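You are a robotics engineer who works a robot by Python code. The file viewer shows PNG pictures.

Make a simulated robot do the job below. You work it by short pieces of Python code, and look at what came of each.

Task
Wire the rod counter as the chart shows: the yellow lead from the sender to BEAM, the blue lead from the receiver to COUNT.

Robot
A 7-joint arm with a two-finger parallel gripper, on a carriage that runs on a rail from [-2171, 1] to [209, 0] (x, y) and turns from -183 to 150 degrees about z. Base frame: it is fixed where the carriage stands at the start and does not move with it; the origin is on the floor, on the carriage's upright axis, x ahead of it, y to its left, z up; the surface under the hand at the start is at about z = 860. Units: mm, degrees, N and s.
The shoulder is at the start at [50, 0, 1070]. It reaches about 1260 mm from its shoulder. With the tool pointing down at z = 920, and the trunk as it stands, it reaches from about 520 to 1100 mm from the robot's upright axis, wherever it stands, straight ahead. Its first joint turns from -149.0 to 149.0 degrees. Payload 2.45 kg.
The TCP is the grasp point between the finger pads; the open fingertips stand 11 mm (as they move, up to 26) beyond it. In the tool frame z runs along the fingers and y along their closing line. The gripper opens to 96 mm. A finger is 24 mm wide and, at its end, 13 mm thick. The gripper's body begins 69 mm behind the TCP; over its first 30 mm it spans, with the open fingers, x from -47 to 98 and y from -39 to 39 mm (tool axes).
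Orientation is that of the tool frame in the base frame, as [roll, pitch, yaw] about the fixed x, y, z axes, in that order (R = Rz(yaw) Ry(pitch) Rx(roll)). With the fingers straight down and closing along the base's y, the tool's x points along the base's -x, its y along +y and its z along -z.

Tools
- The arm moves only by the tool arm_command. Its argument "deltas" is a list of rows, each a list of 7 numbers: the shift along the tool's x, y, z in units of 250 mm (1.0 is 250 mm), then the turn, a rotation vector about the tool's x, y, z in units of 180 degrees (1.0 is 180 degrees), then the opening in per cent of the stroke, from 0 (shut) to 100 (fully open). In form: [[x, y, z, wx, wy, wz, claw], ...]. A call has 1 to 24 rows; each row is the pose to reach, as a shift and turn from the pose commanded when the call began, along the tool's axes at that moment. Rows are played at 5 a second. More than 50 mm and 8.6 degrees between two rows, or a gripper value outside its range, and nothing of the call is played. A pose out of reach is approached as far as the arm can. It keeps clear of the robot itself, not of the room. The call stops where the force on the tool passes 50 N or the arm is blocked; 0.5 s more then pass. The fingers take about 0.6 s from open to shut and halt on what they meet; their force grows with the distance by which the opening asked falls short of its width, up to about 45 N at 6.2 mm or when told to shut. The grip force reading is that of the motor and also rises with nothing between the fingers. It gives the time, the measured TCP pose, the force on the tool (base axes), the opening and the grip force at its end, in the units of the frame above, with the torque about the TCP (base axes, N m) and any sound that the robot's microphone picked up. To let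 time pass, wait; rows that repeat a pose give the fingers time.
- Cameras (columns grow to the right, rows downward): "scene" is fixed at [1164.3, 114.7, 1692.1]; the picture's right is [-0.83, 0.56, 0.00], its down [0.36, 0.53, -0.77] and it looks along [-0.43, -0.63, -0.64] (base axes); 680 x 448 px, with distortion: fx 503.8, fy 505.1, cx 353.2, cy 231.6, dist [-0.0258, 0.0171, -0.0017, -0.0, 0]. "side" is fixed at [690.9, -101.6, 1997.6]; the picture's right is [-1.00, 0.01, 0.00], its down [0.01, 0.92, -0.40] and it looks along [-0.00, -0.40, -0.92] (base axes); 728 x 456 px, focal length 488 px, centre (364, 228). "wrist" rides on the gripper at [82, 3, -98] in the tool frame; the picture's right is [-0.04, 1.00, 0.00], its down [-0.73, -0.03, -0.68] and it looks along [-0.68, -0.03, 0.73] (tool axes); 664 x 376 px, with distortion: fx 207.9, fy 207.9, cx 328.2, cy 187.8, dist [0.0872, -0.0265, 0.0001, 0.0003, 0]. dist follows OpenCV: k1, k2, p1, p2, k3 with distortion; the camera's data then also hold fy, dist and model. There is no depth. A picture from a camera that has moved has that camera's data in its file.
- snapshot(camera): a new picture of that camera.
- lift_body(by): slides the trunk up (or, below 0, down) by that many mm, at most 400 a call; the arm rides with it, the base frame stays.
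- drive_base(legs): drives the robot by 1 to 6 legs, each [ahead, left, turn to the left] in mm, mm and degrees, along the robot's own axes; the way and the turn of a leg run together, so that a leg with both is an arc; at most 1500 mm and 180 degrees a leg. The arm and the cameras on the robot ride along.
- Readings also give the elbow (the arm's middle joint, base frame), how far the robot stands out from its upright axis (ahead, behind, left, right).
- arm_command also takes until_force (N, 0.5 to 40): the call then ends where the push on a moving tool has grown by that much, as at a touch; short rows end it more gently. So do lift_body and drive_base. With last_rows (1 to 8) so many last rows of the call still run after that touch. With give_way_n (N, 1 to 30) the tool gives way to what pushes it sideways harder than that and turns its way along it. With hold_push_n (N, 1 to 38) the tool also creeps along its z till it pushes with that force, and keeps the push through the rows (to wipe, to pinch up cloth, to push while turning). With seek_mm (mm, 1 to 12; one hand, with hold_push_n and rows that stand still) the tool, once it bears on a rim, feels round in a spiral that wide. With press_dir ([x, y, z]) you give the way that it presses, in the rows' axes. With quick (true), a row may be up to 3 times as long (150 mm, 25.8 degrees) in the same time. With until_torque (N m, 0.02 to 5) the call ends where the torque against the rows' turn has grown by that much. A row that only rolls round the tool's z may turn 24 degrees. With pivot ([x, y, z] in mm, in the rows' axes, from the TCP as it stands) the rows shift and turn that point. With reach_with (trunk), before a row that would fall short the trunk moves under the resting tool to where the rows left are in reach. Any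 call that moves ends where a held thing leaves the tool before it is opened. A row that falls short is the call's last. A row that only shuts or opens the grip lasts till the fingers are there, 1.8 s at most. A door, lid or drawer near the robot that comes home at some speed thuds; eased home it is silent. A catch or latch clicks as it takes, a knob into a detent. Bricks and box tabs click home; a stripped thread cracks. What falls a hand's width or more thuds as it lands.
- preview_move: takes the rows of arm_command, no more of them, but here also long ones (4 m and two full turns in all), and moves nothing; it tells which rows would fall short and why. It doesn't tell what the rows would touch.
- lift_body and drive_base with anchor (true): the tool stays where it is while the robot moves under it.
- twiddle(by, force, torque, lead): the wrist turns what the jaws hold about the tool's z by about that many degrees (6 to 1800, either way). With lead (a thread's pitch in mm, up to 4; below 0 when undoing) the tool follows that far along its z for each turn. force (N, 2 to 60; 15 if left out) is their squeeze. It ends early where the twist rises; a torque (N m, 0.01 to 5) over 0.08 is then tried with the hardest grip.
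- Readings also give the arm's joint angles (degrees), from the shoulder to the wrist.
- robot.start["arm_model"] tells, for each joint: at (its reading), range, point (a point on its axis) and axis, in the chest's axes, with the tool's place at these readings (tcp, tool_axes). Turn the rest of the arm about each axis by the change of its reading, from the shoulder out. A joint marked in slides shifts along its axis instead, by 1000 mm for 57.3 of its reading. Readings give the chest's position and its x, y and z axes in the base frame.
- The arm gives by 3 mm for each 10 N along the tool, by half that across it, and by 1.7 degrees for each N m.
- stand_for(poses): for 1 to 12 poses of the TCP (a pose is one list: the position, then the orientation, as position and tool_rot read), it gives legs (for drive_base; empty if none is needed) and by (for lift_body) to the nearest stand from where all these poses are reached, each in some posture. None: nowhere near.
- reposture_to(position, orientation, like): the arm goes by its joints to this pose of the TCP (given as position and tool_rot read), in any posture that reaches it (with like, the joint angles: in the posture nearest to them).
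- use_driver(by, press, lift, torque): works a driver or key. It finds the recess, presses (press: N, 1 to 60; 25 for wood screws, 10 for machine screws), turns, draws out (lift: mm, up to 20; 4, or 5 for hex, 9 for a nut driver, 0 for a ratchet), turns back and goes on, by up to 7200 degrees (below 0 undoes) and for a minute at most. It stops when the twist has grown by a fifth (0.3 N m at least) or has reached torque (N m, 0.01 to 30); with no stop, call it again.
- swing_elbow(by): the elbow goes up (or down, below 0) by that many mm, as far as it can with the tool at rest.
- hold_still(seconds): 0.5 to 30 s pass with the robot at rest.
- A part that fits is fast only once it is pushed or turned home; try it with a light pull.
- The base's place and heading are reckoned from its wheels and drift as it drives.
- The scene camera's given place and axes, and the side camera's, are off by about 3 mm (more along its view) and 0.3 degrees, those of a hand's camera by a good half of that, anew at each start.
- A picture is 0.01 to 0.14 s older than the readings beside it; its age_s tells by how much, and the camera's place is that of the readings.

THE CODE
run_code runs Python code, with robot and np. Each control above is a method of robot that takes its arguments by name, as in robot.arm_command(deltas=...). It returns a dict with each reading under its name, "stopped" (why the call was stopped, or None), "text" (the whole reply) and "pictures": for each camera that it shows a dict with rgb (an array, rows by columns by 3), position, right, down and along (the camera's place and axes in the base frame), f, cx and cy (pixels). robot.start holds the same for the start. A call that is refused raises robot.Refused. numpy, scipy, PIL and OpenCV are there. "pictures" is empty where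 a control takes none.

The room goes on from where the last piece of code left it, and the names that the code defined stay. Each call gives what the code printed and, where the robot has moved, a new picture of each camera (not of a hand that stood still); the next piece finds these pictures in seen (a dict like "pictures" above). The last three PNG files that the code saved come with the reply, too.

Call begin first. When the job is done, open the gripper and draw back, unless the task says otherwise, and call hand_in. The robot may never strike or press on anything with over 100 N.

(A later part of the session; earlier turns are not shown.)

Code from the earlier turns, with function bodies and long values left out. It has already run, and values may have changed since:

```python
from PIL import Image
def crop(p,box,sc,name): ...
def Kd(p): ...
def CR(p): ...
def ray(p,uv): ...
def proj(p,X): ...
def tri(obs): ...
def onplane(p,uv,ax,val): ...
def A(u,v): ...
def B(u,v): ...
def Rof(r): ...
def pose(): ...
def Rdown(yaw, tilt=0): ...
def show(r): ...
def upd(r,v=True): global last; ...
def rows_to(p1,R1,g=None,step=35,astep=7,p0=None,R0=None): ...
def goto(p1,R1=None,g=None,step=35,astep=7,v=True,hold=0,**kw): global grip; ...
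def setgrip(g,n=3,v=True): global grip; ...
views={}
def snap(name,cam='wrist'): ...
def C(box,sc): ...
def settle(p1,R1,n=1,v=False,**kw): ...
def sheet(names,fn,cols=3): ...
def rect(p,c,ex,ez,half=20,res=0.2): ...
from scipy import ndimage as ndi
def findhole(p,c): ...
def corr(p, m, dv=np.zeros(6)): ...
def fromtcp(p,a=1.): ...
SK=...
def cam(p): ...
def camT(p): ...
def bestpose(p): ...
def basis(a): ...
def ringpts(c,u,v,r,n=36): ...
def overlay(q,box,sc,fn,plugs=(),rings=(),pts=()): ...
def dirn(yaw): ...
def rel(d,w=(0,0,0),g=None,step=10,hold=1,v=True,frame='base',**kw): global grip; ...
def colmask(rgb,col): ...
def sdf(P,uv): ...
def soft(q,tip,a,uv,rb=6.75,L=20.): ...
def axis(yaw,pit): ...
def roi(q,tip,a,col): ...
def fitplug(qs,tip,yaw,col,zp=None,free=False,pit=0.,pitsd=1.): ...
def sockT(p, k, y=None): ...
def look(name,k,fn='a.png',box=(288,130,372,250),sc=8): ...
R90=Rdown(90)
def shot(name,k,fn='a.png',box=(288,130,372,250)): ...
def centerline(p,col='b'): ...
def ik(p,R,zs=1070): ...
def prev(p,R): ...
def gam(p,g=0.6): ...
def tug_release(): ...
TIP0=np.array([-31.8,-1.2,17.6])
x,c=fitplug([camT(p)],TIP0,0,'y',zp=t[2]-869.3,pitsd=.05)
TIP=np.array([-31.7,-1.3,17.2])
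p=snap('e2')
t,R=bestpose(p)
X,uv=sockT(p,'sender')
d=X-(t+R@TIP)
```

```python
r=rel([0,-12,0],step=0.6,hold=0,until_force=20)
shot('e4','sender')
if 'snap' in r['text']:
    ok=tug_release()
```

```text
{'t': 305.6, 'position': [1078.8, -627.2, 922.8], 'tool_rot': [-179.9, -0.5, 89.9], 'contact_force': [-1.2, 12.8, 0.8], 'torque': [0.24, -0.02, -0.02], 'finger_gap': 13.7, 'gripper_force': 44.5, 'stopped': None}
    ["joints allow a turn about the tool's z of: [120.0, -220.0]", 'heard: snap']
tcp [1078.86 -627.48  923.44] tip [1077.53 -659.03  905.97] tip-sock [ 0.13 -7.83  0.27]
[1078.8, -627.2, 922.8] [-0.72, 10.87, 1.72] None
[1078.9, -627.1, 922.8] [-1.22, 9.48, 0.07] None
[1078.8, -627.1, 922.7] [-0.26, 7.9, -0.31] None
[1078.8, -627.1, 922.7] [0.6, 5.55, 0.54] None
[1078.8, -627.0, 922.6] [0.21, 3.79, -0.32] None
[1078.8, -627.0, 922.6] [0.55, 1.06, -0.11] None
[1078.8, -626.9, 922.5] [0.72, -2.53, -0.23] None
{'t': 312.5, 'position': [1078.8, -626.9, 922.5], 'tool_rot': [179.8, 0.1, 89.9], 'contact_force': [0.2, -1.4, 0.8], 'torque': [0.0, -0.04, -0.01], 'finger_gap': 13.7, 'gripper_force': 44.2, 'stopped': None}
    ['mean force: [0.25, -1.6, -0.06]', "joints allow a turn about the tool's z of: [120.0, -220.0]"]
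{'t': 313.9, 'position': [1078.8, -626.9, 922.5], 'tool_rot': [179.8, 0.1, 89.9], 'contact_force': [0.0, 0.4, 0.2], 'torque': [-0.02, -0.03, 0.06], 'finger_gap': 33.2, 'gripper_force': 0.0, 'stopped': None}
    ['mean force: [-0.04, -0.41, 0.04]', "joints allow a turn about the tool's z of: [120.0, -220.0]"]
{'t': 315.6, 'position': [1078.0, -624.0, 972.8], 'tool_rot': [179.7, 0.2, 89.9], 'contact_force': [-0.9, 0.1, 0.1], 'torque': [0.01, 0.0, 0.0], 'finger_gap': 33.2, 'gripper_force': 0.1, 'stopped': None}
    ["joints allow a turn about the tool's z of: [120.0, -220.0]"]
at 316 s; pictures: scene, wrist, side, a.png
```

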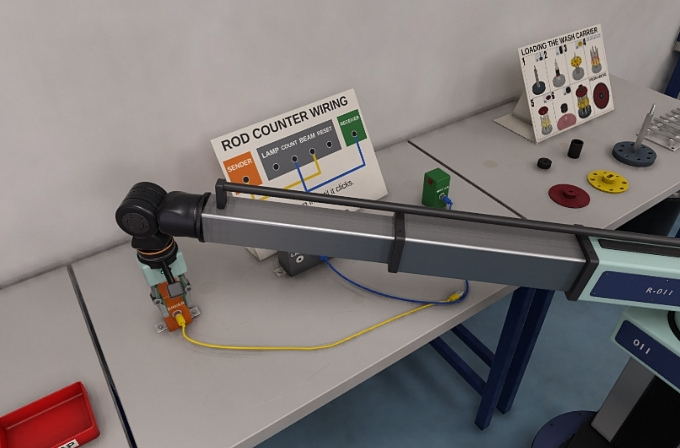

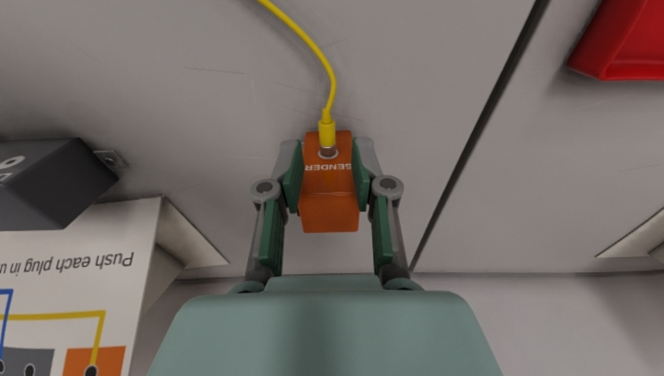

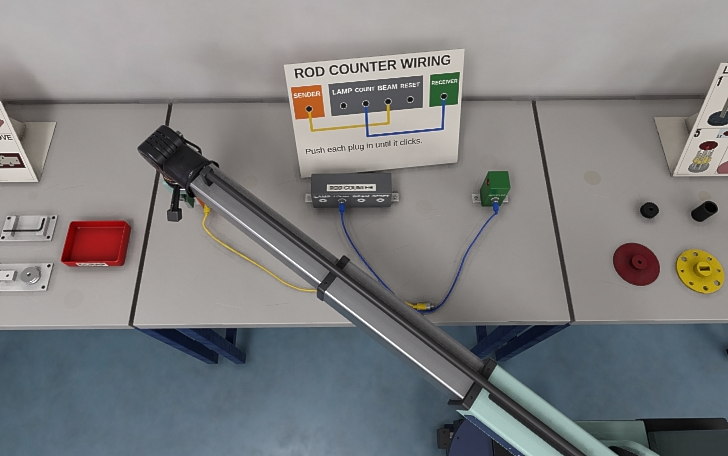

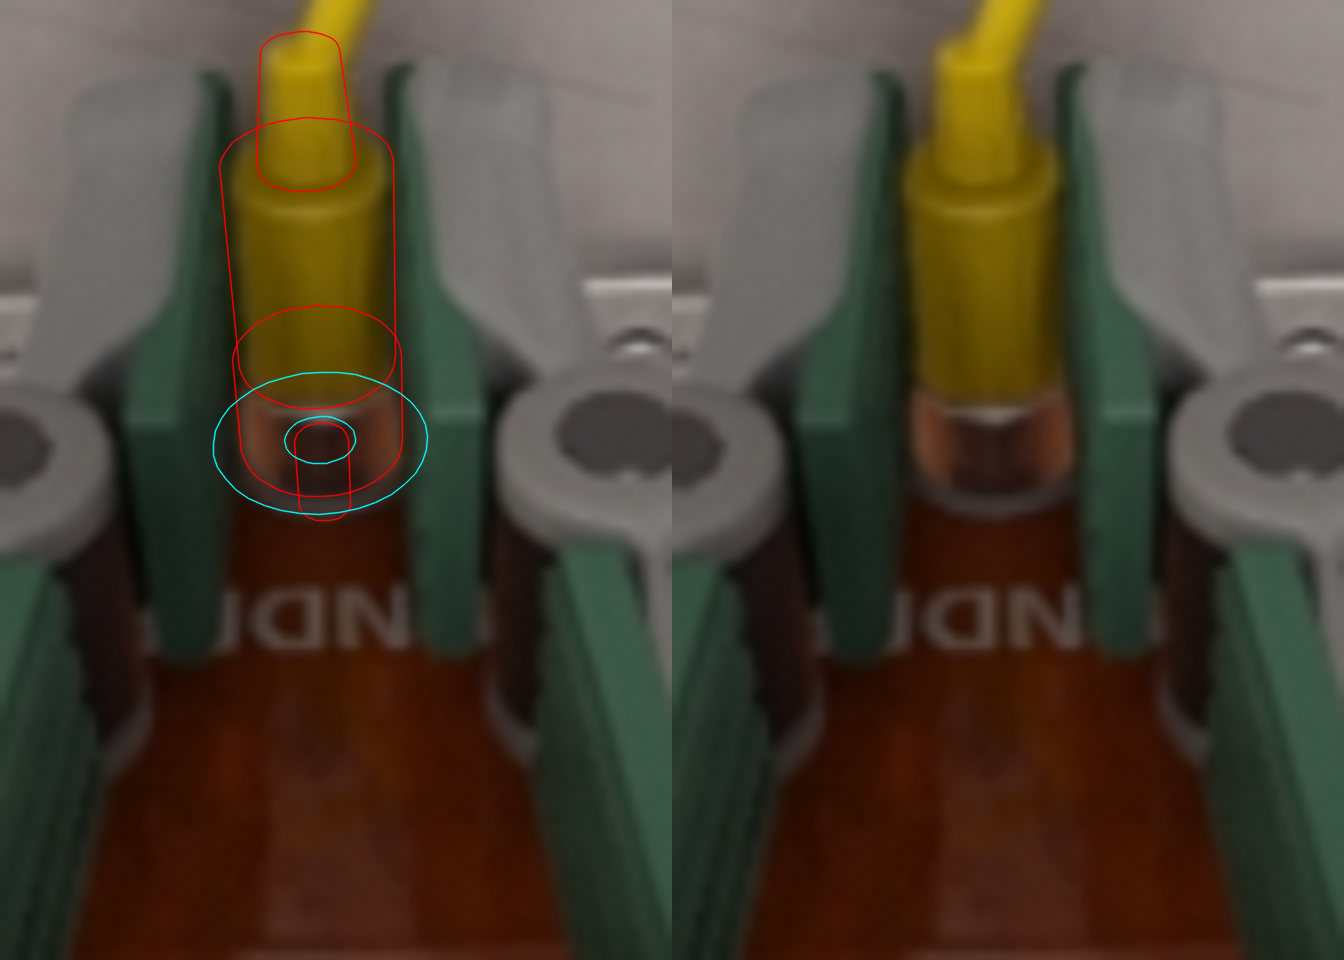

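```python
goto([1050,-580,990],Rdown(85),g=70,v=False)
goto([620,-430,970],Rdown(30),v=False)
tl=[]
for n,q,yw in [('z0',[560,-440,925],70),('z1',[560,-392,935],0)]:
    r=settle(q,Rdown(yw),n=0);print(r['position'],r['joint angles'],[k for k in r if 'reach' in k]);upd(robot.hold_still(seconds=0.5),False);snap(n)
crop(views['z0'],(198,0,458,170),5,'a.png');crop(views['z1'],(228,0,428,200),5,'b.png')
```

```text
[558.7, -439.6, 924.6] [55.4, 97.9, 2.3, 2.4, -0.2, -98.2, 54.4] []
[561.1, -392.7, 935.2] [52.2, 99.8, 1.2, 1.3, 0.0, -99.8, 128.1] []
at 326 s; pictures: scene, wrist, side, a.png, b.png
```

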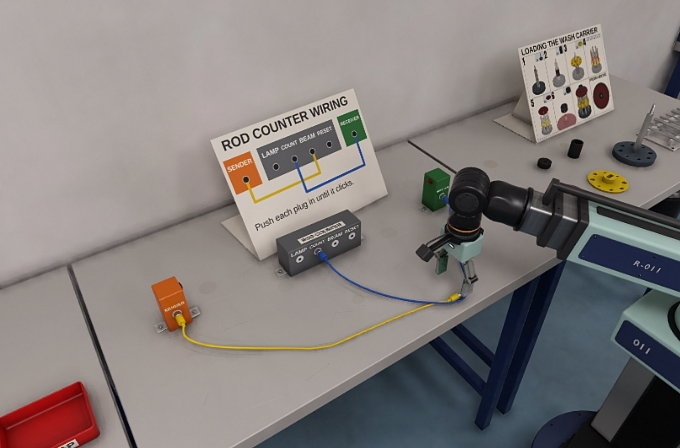

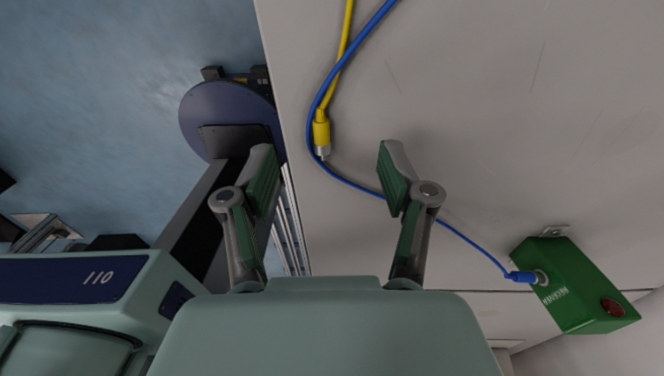

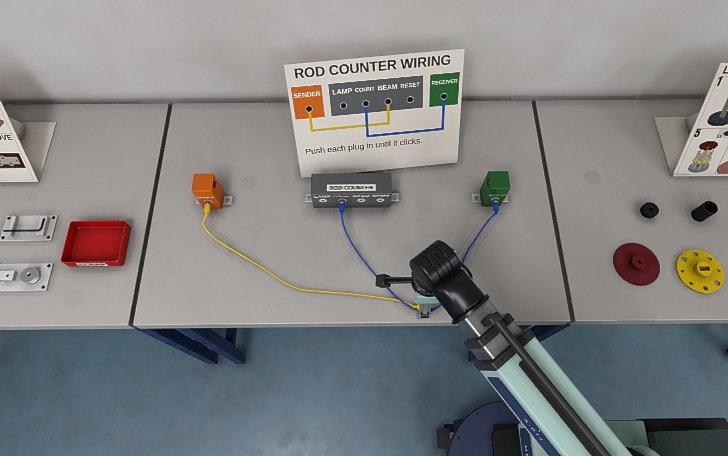

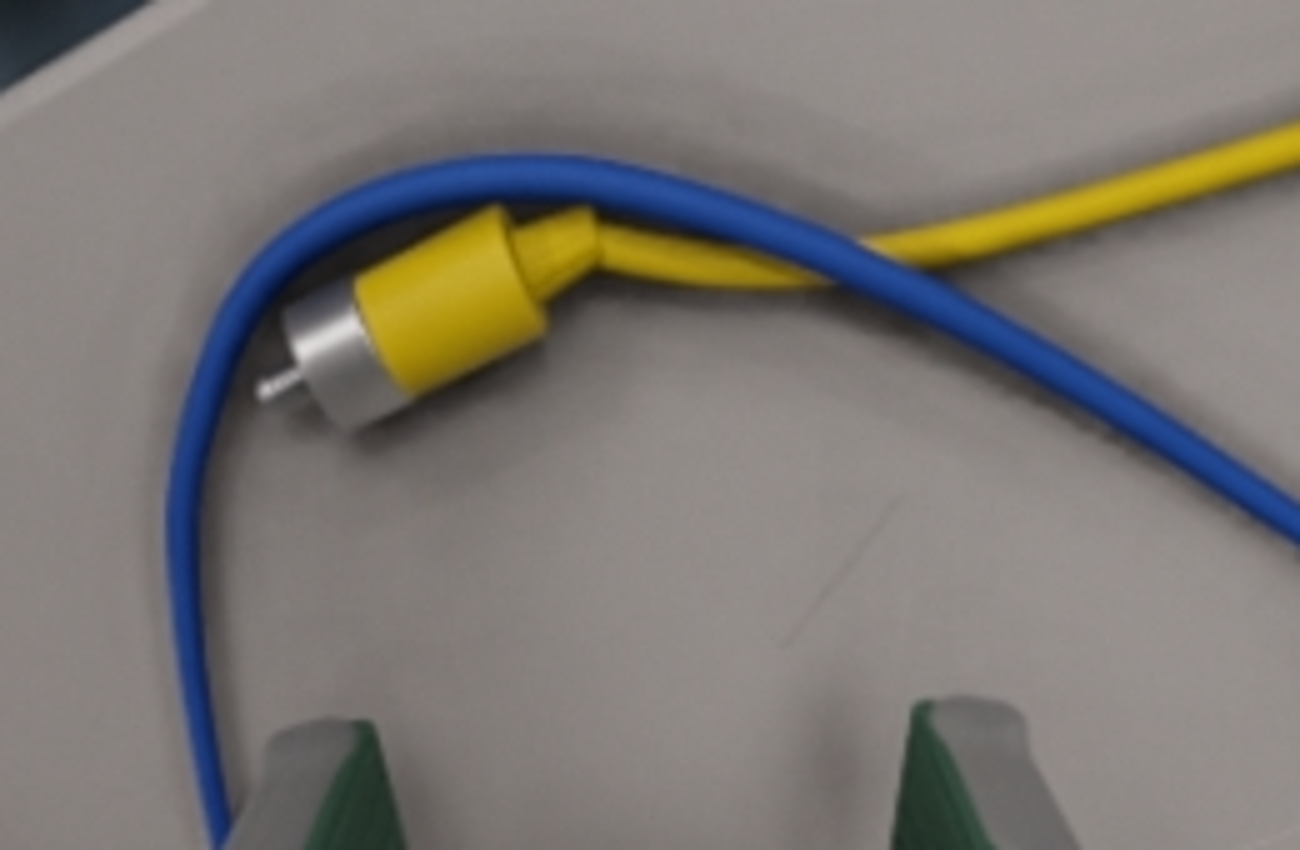

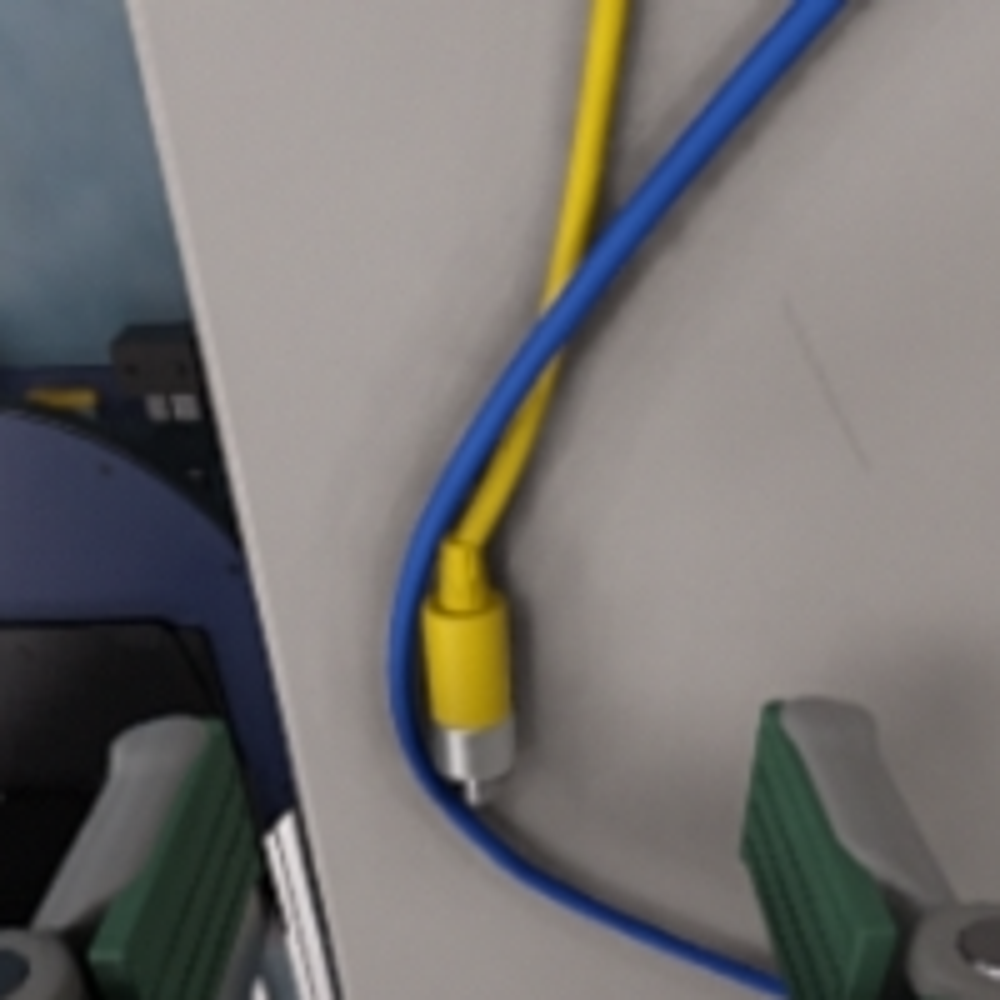

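```python
r=settle([545,-435,915],Rdown(115),n=0);upd(robot.hold_still(seconds=0.5),False);snap('z2')
r=settle([590,-375,925],Rdown(-20),n=0);upd(robot.hold_still(seconds=0.5),False);snap('z3');print(r['joint angles'])
qs=[cam(views[n]) for n in ('z0','z1','z2','z3')]
g=tri([(qs[0],C((198,0),5)(258,390)),(qs[1],C((228,0),5)(475,800))])[0];print(g)
Z,c=fitplug(qs,g,0,'y',pitsd=3);print(Z,c)
ms=[ndi.distance_transform_edt(colmask(q['rgb'],'b')>0.75)-ndi.distance_transform_edt(colmask(q['rgb'],'b')<=0.75) for q in qs]
a=axis(Z[3],0);nn=np.array([-a[1],a[0],0])
for s_ in range(-10,110,8):
    L,H=np.meshgrid(np.arange(-40,30,0.25),np.arange(-10,12,0.25))
    X=Z[:3]+a*s_+L.reshape(-1,1)*nn+H.reshape(-1,1)*np.array([0,0,1.])
    sc=0
    for q,m in zip(qs,ms):
        uv=proj(q,X);sc=sc+ndi.map_coordinates(m,[uv[:,1],uv[:,0]],order=1,mode='nearest')
    i=sc.argmax();print(s_,'lat',L.ravel()[i],'dz',H.ravel()[i],round(sc[i],1))
tl=[]
for q in qs:
    c=proj(q,Z[:3]+a*25);x0=int(c[0])-70;y0=max(0,int(c[1])-50)
    tl.append(overlay(q,(x0,y0,x0+140,y0+100),6,None,[(Z[:3],axis(Z[3],Z[4]))]))
Image.fromarray(np.vstack([np.hstack(tl[:2]),np.hstack(tl[2:])])).save('a.png')
```

```text
[48.1, 98.3, 1.3, 1.4, 0.0, -98.4, 151.8]
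[ 523.61 -386.67  866.32]
[ 527.3  -386.65  868.36   -1.67    3.17    6.76   20.  ] 65.3651632845605
-10 lat 1.75 dz -3.0 11.5
-2 lat 6.5 dz -2.0 11.3
6 lat 9.75 dz -1.0 11.5
14 lat 11.25 dz 0.5 12.4
22 lat 11.75 dz 2.0 12.7
30 lat 11.0 dz 2.75 11.6
38 lat 7.75 dz -9.0 11.3
46 lat 4.75 dz -9.75 11.9
54 lat 0.75 dz -5.5 12.3
62 lat -4.25 dz -4.25 12.0
70 lat -10.25 dz -4.5 11.1
78 lat -17.5 dz -4.25 11.5
86 lat -24.0 dz -5.0 13.4
94 lat -32.5 dz -6.5 12.4
102 lat -40.0 dz -7.0 13.1
at 335 s; pictures: scene, wrist, side, a.png
```

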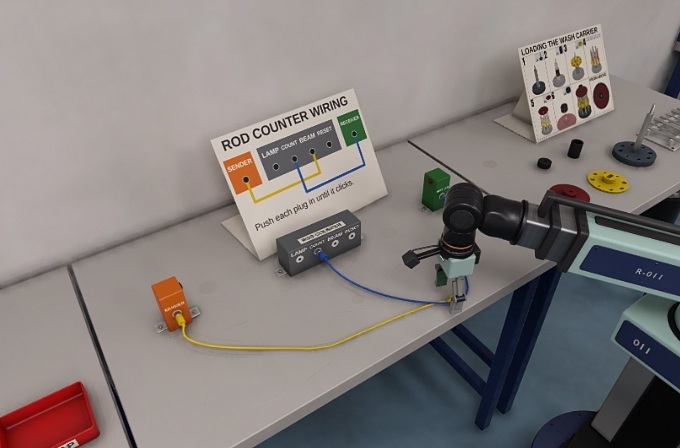

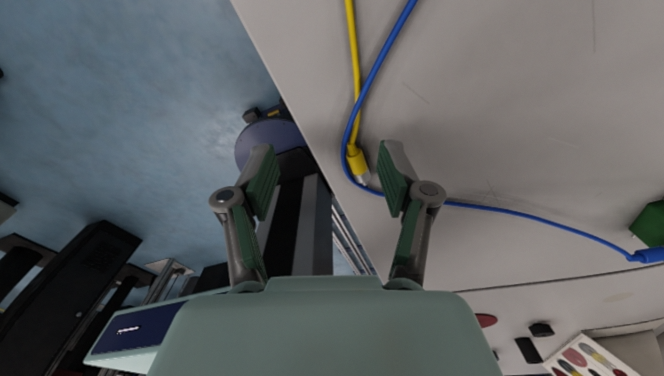

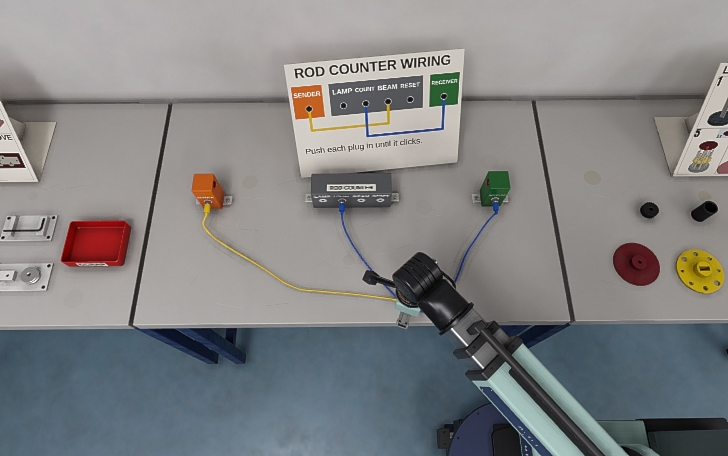

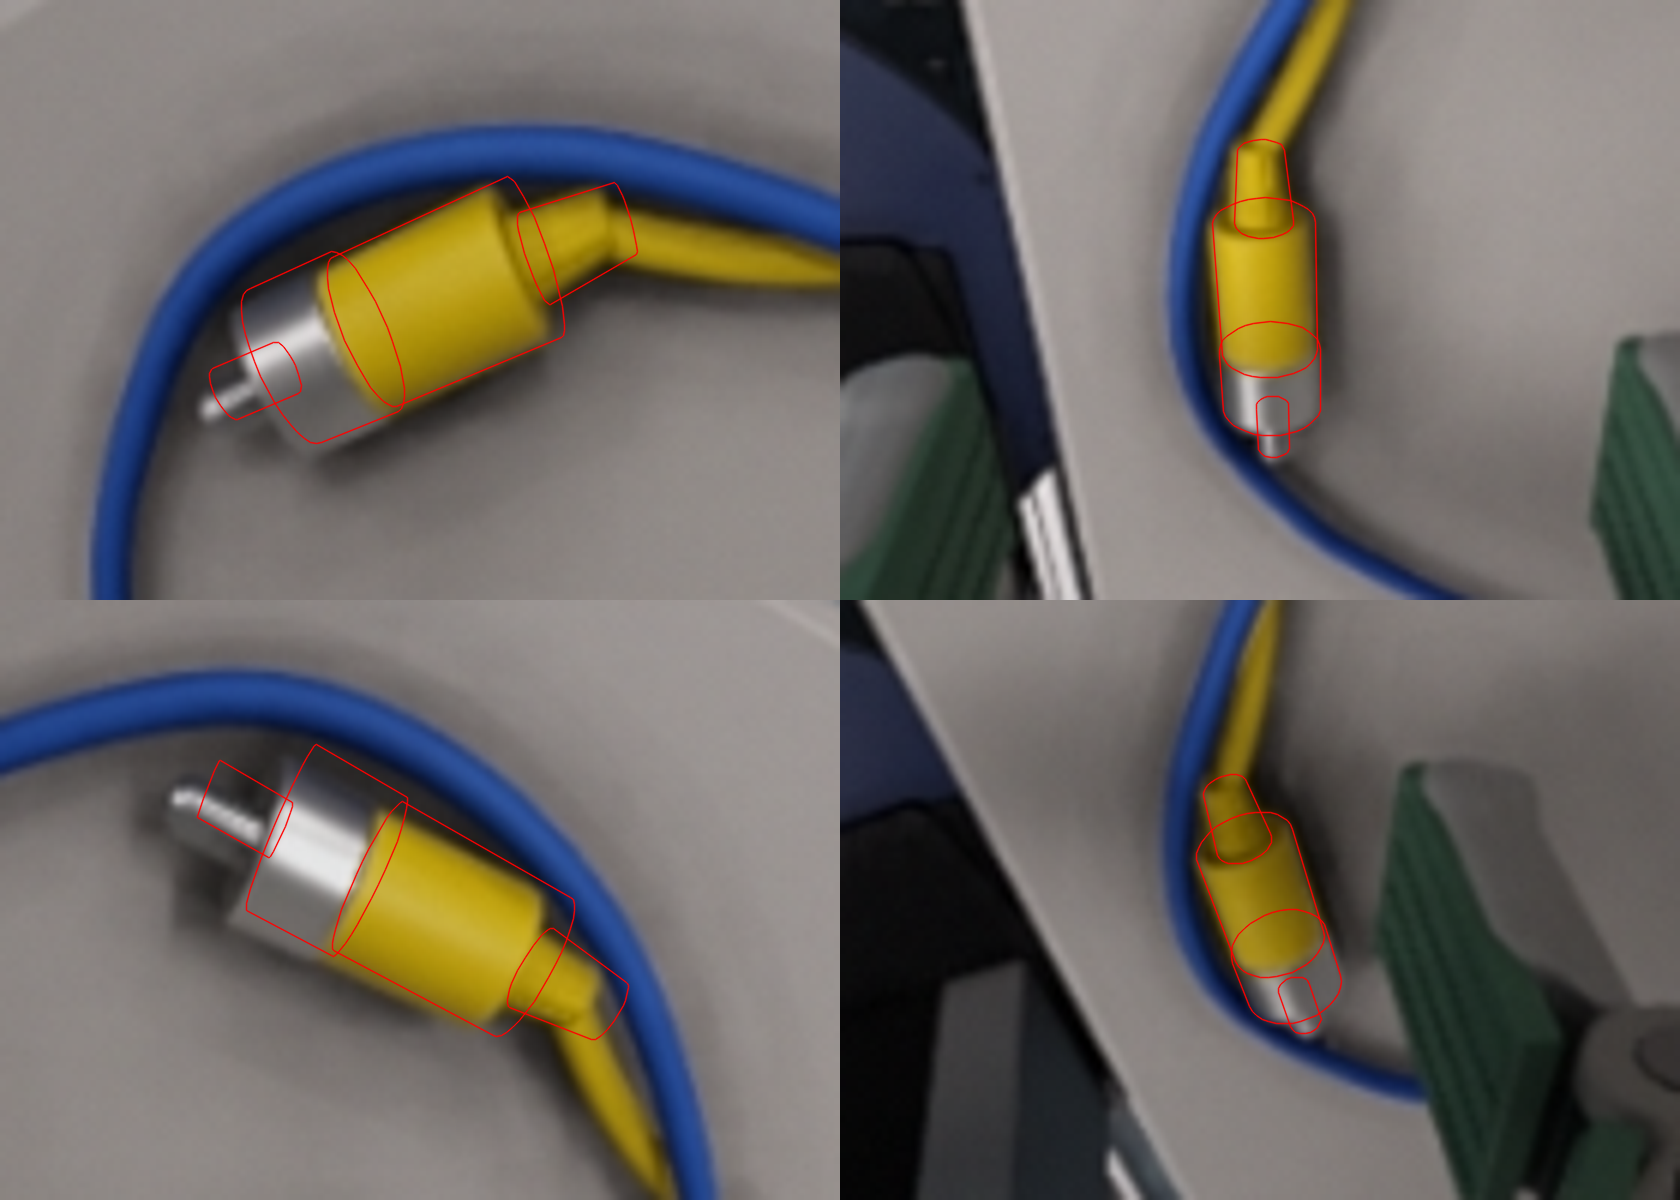

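```python
Rz=Rdown(-1.7)
Pz=np.array([526.3,-387,869.3])-Rz@np.array([-32,-5.3,17.6])
goto([Pz[0],Pz[1],925],Rz,g=23,v=False)
goto([Pz[0],Pz[1],905],Rz,step=8,hold=2)
upd(robot.hold_still(seconds=0.5),False)
p=snap('z4');t,R=bestpose(p);print(t)
x,c=fitplug([camT(p)],[-32,-5.3,t[2]-869.3],0,'y',zp=t[2]-869.3,pitsd=.05);print(x,c)
overlay(camT(p),(268,90,388,210),7,'a.png',[(x[:3],axis(x[3],x[4]))])
```

```text
{'t': 337.8, 'position': [557.9, -391.9, 905.7], 'tool_rot': [-179.9, 0.0, -1.8], 'contact_force': [-0.1, 0.3, -0.3], 'torque': [0.02, 0.02, -0.02], 'finger_gap': 21.8, 'gripper_force': 0.0, 'stopped': None}
    ['mean force: [0.25, 0.14, -0.49]', "joints allow a turn about the tool's z of: [40.0, -300.0]"]
[ 558.45 -392.61  905.73]
[-32.48  -6.09  36.43   0.23  -0.     6.75  20.  ] 8.236793513308637
at 338 s; pictures: scene, wrist, side, a.png
```

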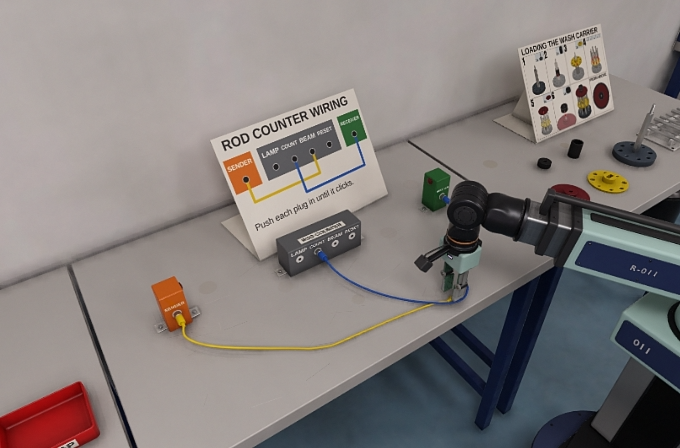

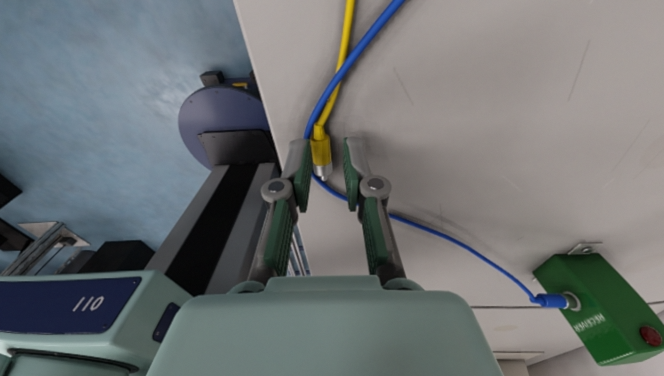

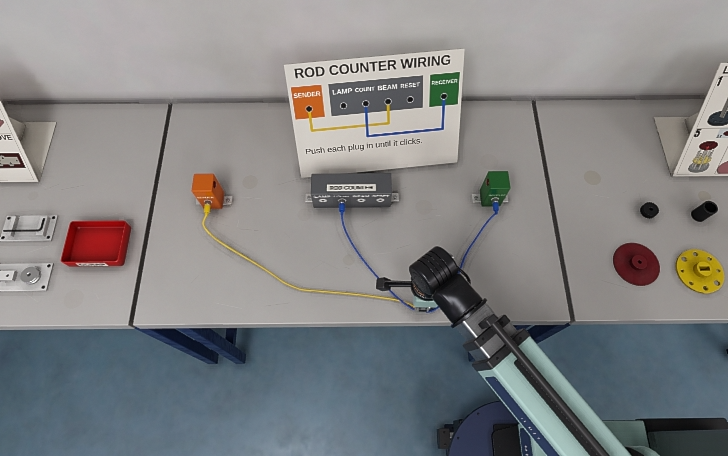

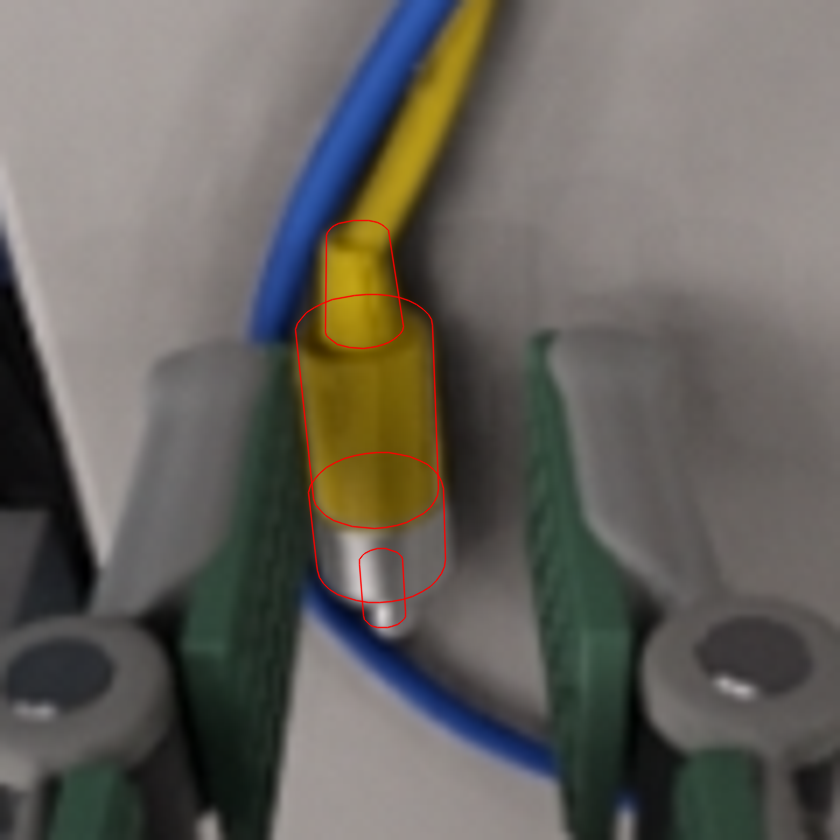

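```python
rel([-0.5,-0.8,0],frame='tool',hold=1,v=False)
r=rel([0,0,-14.6],step=1.5,until_force=3.5)
upd(robot.hold_still(seconds=0.5))
p=snap('z5');t,R=bestpose(p);print(t)
overlay(camT(p),(268,90,388,220),7,'a.png')
```

```text
{'t': 341.3, 'position': [558.7, -391.4, 890.3], 'tool_rot': [-179.9, 0.0, -1.8], 'contact_force': [1.4, 0.2, 0.2], 'torque': [-0.03, 0.02, 0.0], 'finger_gap': 21.8, 'gripper_force': 0.1, 'stopped': None}
    ["joints allow a turn about the tool's z of: [40.0, -300.0]"]
{'t': 341.8, 'position': [558.7, -391.3, 890.3], 'tool_rot': [-179.9, 0.0, -1.7], 'contact_force': [-0.3, 0.9, -0.5], 'torque': [0.05, -0.01, 0.02], 'finger_gap': 21.8, 'gripper_force': 0.1, 'stopped': None}
    ['mean force: [0.19, 0.08, 0.33]']
[ 558.99 -392.46  890.69]
at 342 s; pictures: scene, wrist, side, a.png
```

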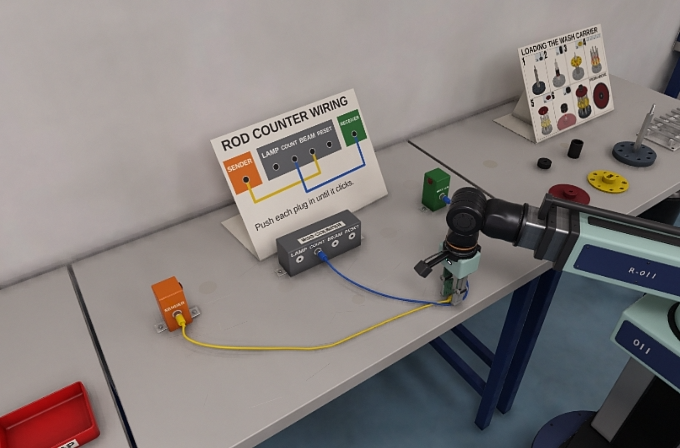

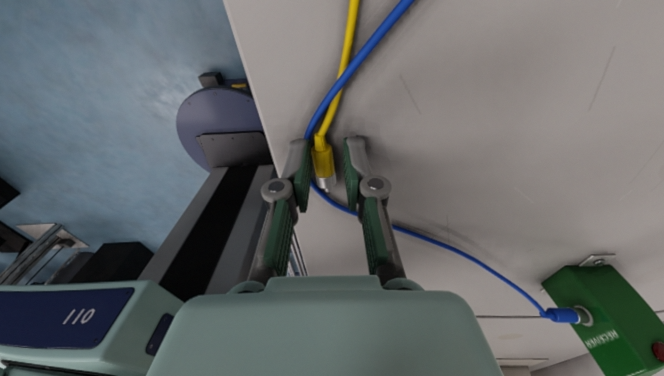

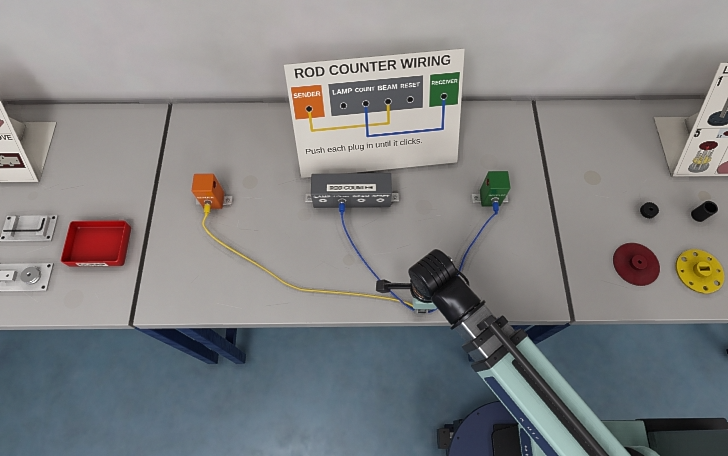

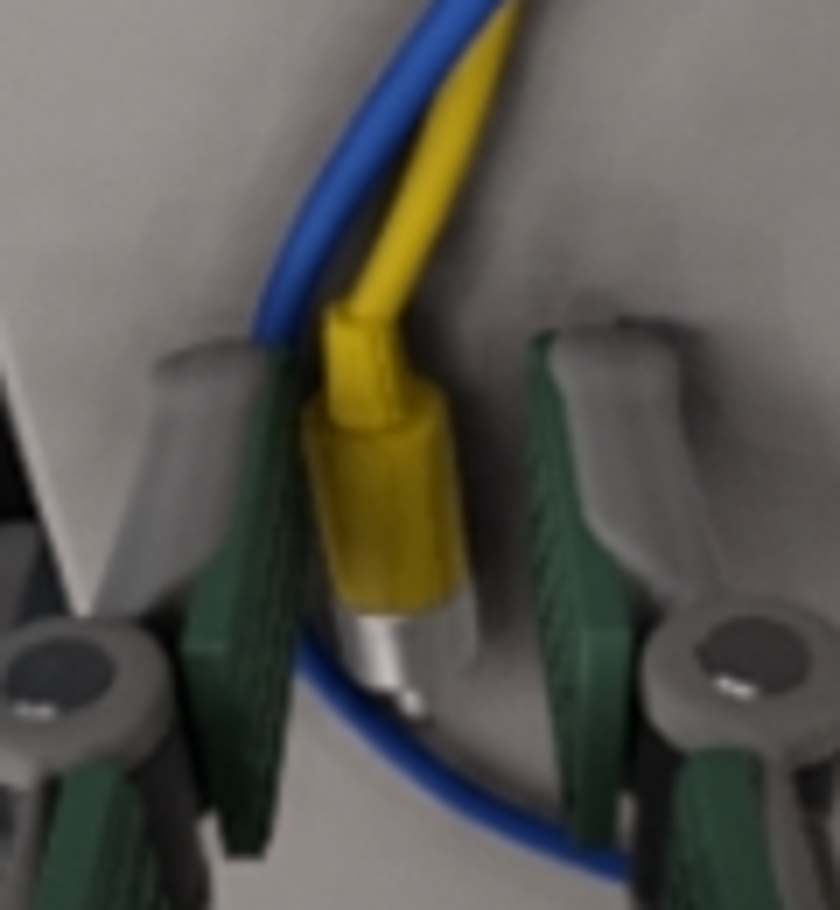

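```python
r=rel([0,-35,0.2],step=2,until_force=3.5)
upd(robot.hold_still(seconds=0.5))
p=snap('z6');t,R=bestpose(p);print(t)
x,c=fitplug([camT(p)],[-32,-4,t[2]-869.3],0,'y',zp=t[2]-869.3,pitsd=.05);print(x,c)
overlay(camT(p),(248,80,398,220),7,'a.png',[(x[:3],axis(x[3],x[4]))])
```

```text
{'t': 346.0, 'position': [558.7, -426.3, 890.2], 'tool_rot': [-179.9, 0.0, -1.7], 'contact_force': [-0.3, -0.2, 0.2], 'torque': [0.01, 0.01, 0.0], 'finger_gap': 21.8, 'gripper_force': 0.1, 'stopped': None}
    ["joints allow a turn about the tool's z of: [40.0, -300.0]"]
{'t': 346.6, 'position': [558.6, -426.5, 890.2], 'tool_rot': [-179.9, 0.0, -1.7], 'contact_force': [-0.4, 0.2, 0.1], 'torque': [0.01, -0.01, 0.0], 'finger_gap': 21.8, 'gripper_force': 0.6, 'stopped': None}
    ['mean force: [-0.26, 0.41, 0.1]']
[ 558.27 -427.43  890.38]
[-30.52  -4.24  21.08  -1.11  -0.     6.75  20.  ] 11.542096198570226
at 347 s; pictures: scene, wrist, side, a.png
```

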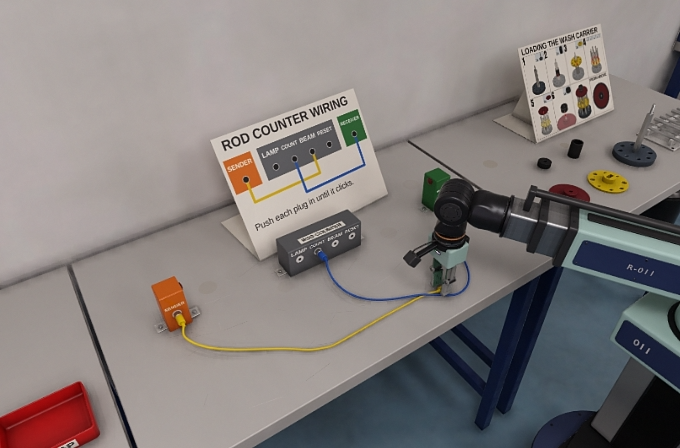

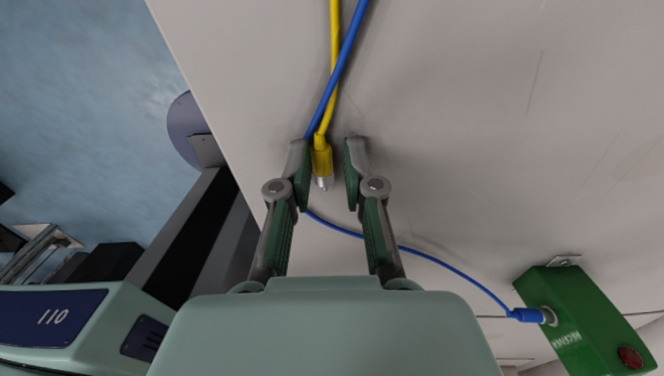

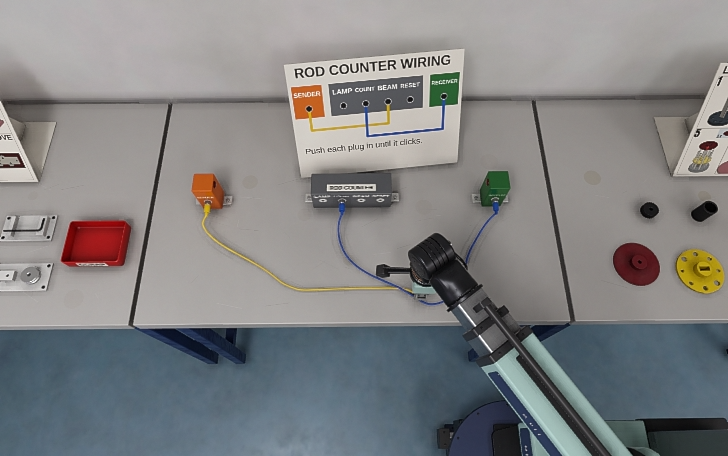

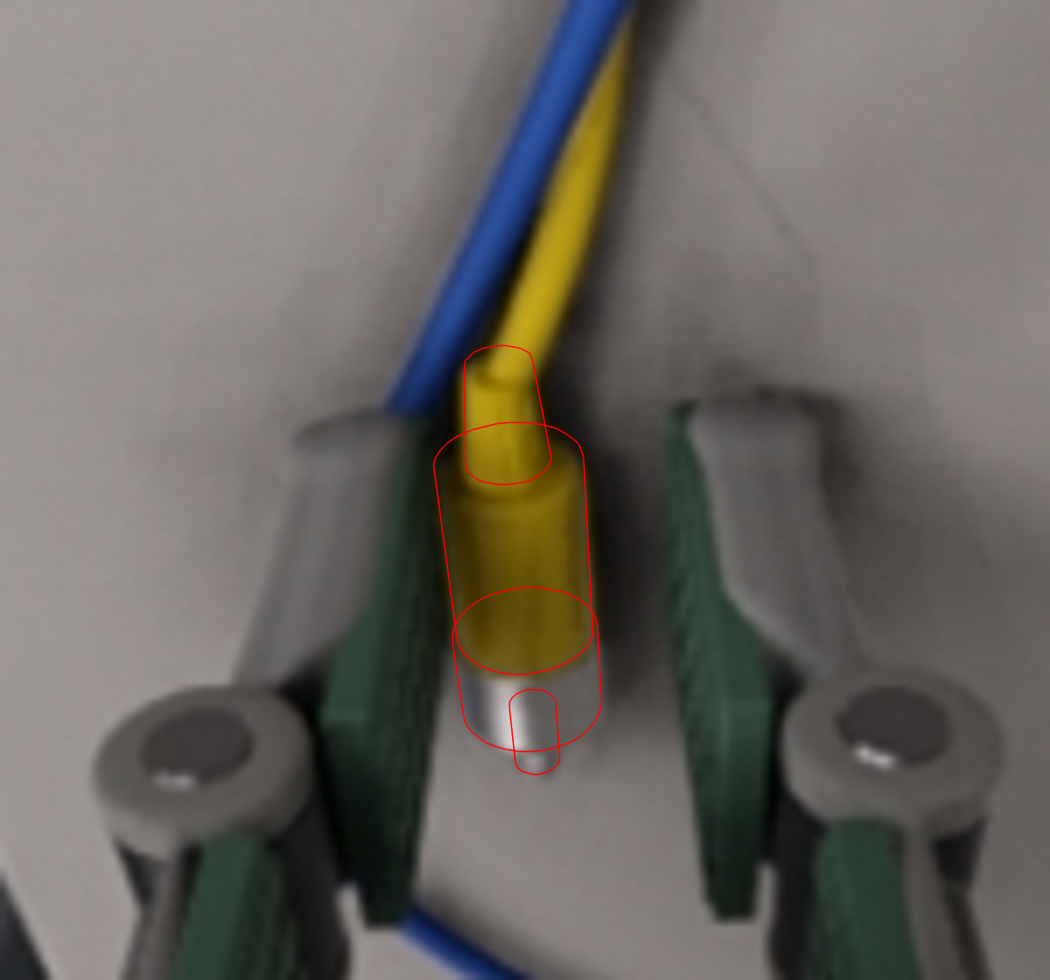

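```python
r=rel([0,0,2.5],hold=3)
r=rel([0,-20,0],step=2,until_force=3.5)
upd(robot.hold_still(seconds=0.5))
p=snap('z7');t,R=bestpose(p);print(t)
x,c=fitplug([camT(p)],[-32,-4,t[2]-869.3],0,'y',zp=t[2]-869.3,pitsd=.05);print(x,c)
overlay(camT(p),(248,80,398,220),7,'a.png',[(x[:3],axis(x[3],x[4]))])
```

```text
{'t': 347.4, 'position': [557.9, -426.1, 892.5], 'tool_rot': [-179.9, 0.0, -1.7], 'contact_force': [-0.1, 0.0, -0.2], 'torque': [0.01, -0.02, -0.01], 'finger_gap': 21.8, 'gripper_force': 0.1, 'stopped': None}
    ['mean force: [0.03, 0.43, 0.18]', "joints allow a turn about the tool's z of: [40.0, -300.0]"]
{'t': 349.8, 'position': [557.6, -446.7, 893.3], 'tool_rot': [-179.9, 0.0, -1.7], 'contact_force': [0.0, 0.2, 0.4], 'torque': [0.0, -0.01, 0.01], 'finger_gap': 21.8, 'gripper_force': 0.0, 'stopped': None}
    ["joints allow a turn about the tool's z of: [40.0, -290.0]"]
{'t': 350.3, 'position': [557.6, -446.8, 893.2], 'tool_rot': [-179.9, 0.0, -1.7], 'contact_force': [0.1, 0.2, -0.8], 'torque': [0.01, -0.01, -0.03], 'finger_gap': 21.8, 'gripper_force': 0.1, 'stopped': None}
    ['mean force: [-0.05, 0.27, 0.05]']
[ 557.74 -447.41  893.88]
[-29.14   8.57  24.58 -22.83  -0.     6.75  20.  ] 10.646509489701069
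at 350 s; pictures: scene, wrist, side, a.png
```

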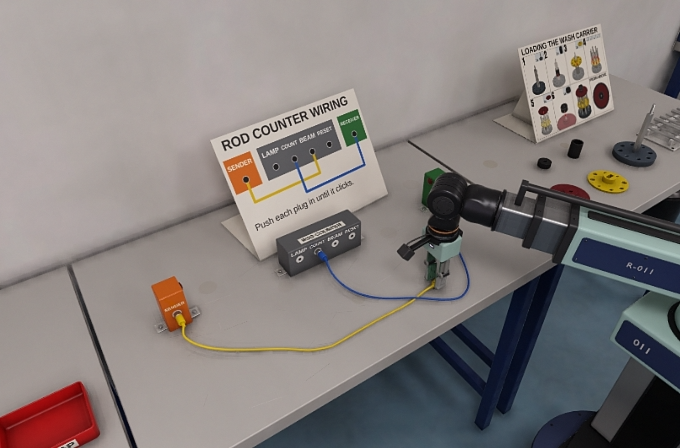

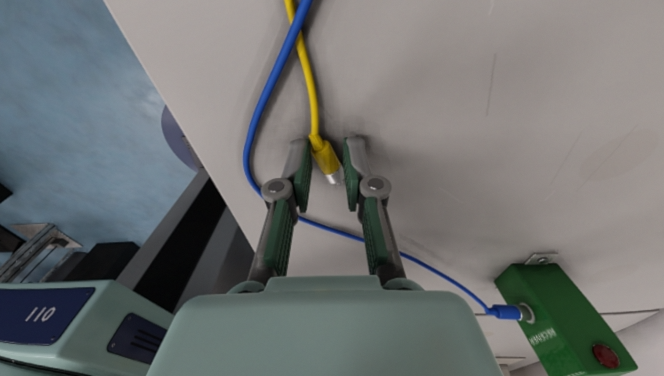

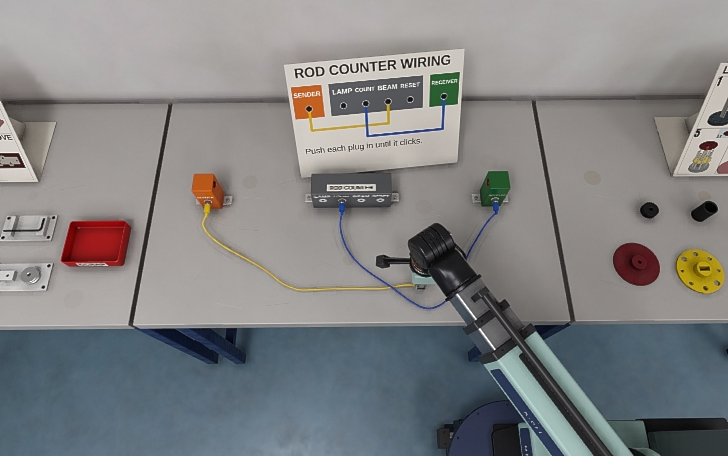

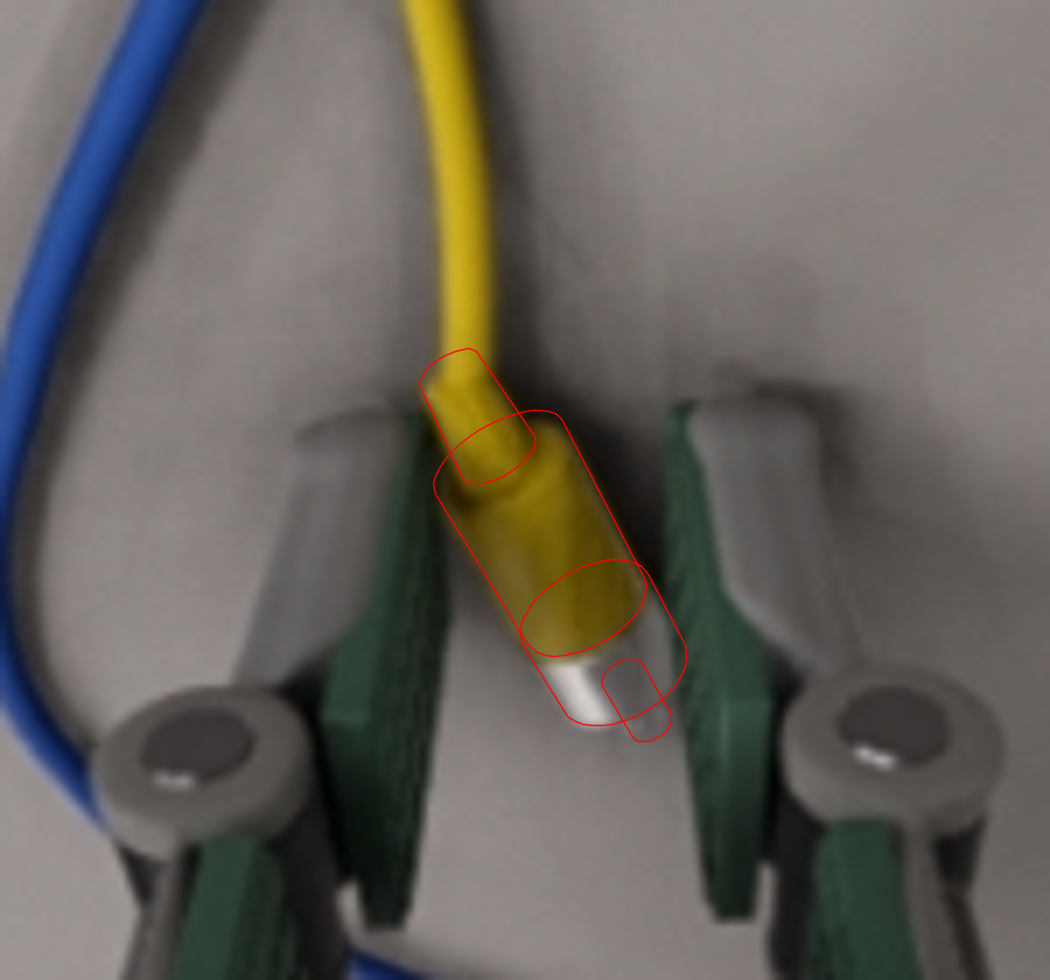

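```python
r=rel([0.5,-1.2,0],w=[0,0,-20],frame='tool',hold=2)
r=rel([0,0,-6.4],step=1.5,until_force=4)
upd(robot.hold_still(seconds=0.5))
p=snap('z8');t,R=bestpose(p);print(t)
x,c=fitplug([camT(p)],[-32,-2,t[2]-869.3],0,'y',zp=t[2]-869.3,pitsd=.05);print(x,c)
overlay(camT(p),(268,90,388,220),7,'a.png',[(x[:3],axis(x[3],x[4]))])
```

```text
{'t': 351.7, 'position': [558.7, -445.2, 893.5], 'tool_rot': [-180.0, 0.1, 18.2], 'contact_force': [0.4, 0.4, -0.8], 'torque': [0.0, -0.01, -0.02], 'finger_gap': 21.8, 'gripper_force': 0.0, 'stopped': None}
    ['mean force: [0.37, -0.05, -0.3]', "joints allow a turn about the tool's z of: [60.0, -270.0]"]
{'t': 353.1, 'position': [558.9, -445.4, 888.2], 'tool_rot': [-180.0, 0.1, 18.2], 'contact_force': [-0.1, 0.2, -0.3], 'torque': [0.01, 0.0, 0.01], 'finger_gap': 21.8, 'gripper_force': 0.0, 'stopped': None}
    ["joints allow a turn about the tool's z of: [60.0, -270.0]"]
{'t': 353.7, 'position': [558.9, -445.4, 888.0], 'tool_rot': [-180.0, 0.1, 18.2], 'contact_force': [-0.9, 0.4, -0.5], 'torque': [-0.01, 0.02, -0.02], 'finger_gap': 21.8, 'gripper_force': 0.0, 'stopped': None}
    ['mean force: [0.47, 0.3, -0.1]']
[ 558.95 -446.24  887.72]
[-30.62  -1.4   18.42  -6.09  -0.     6.75  20.  ] 12.065064246171294
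at 354 s; pictures: scene, wrist, side, a.png
```

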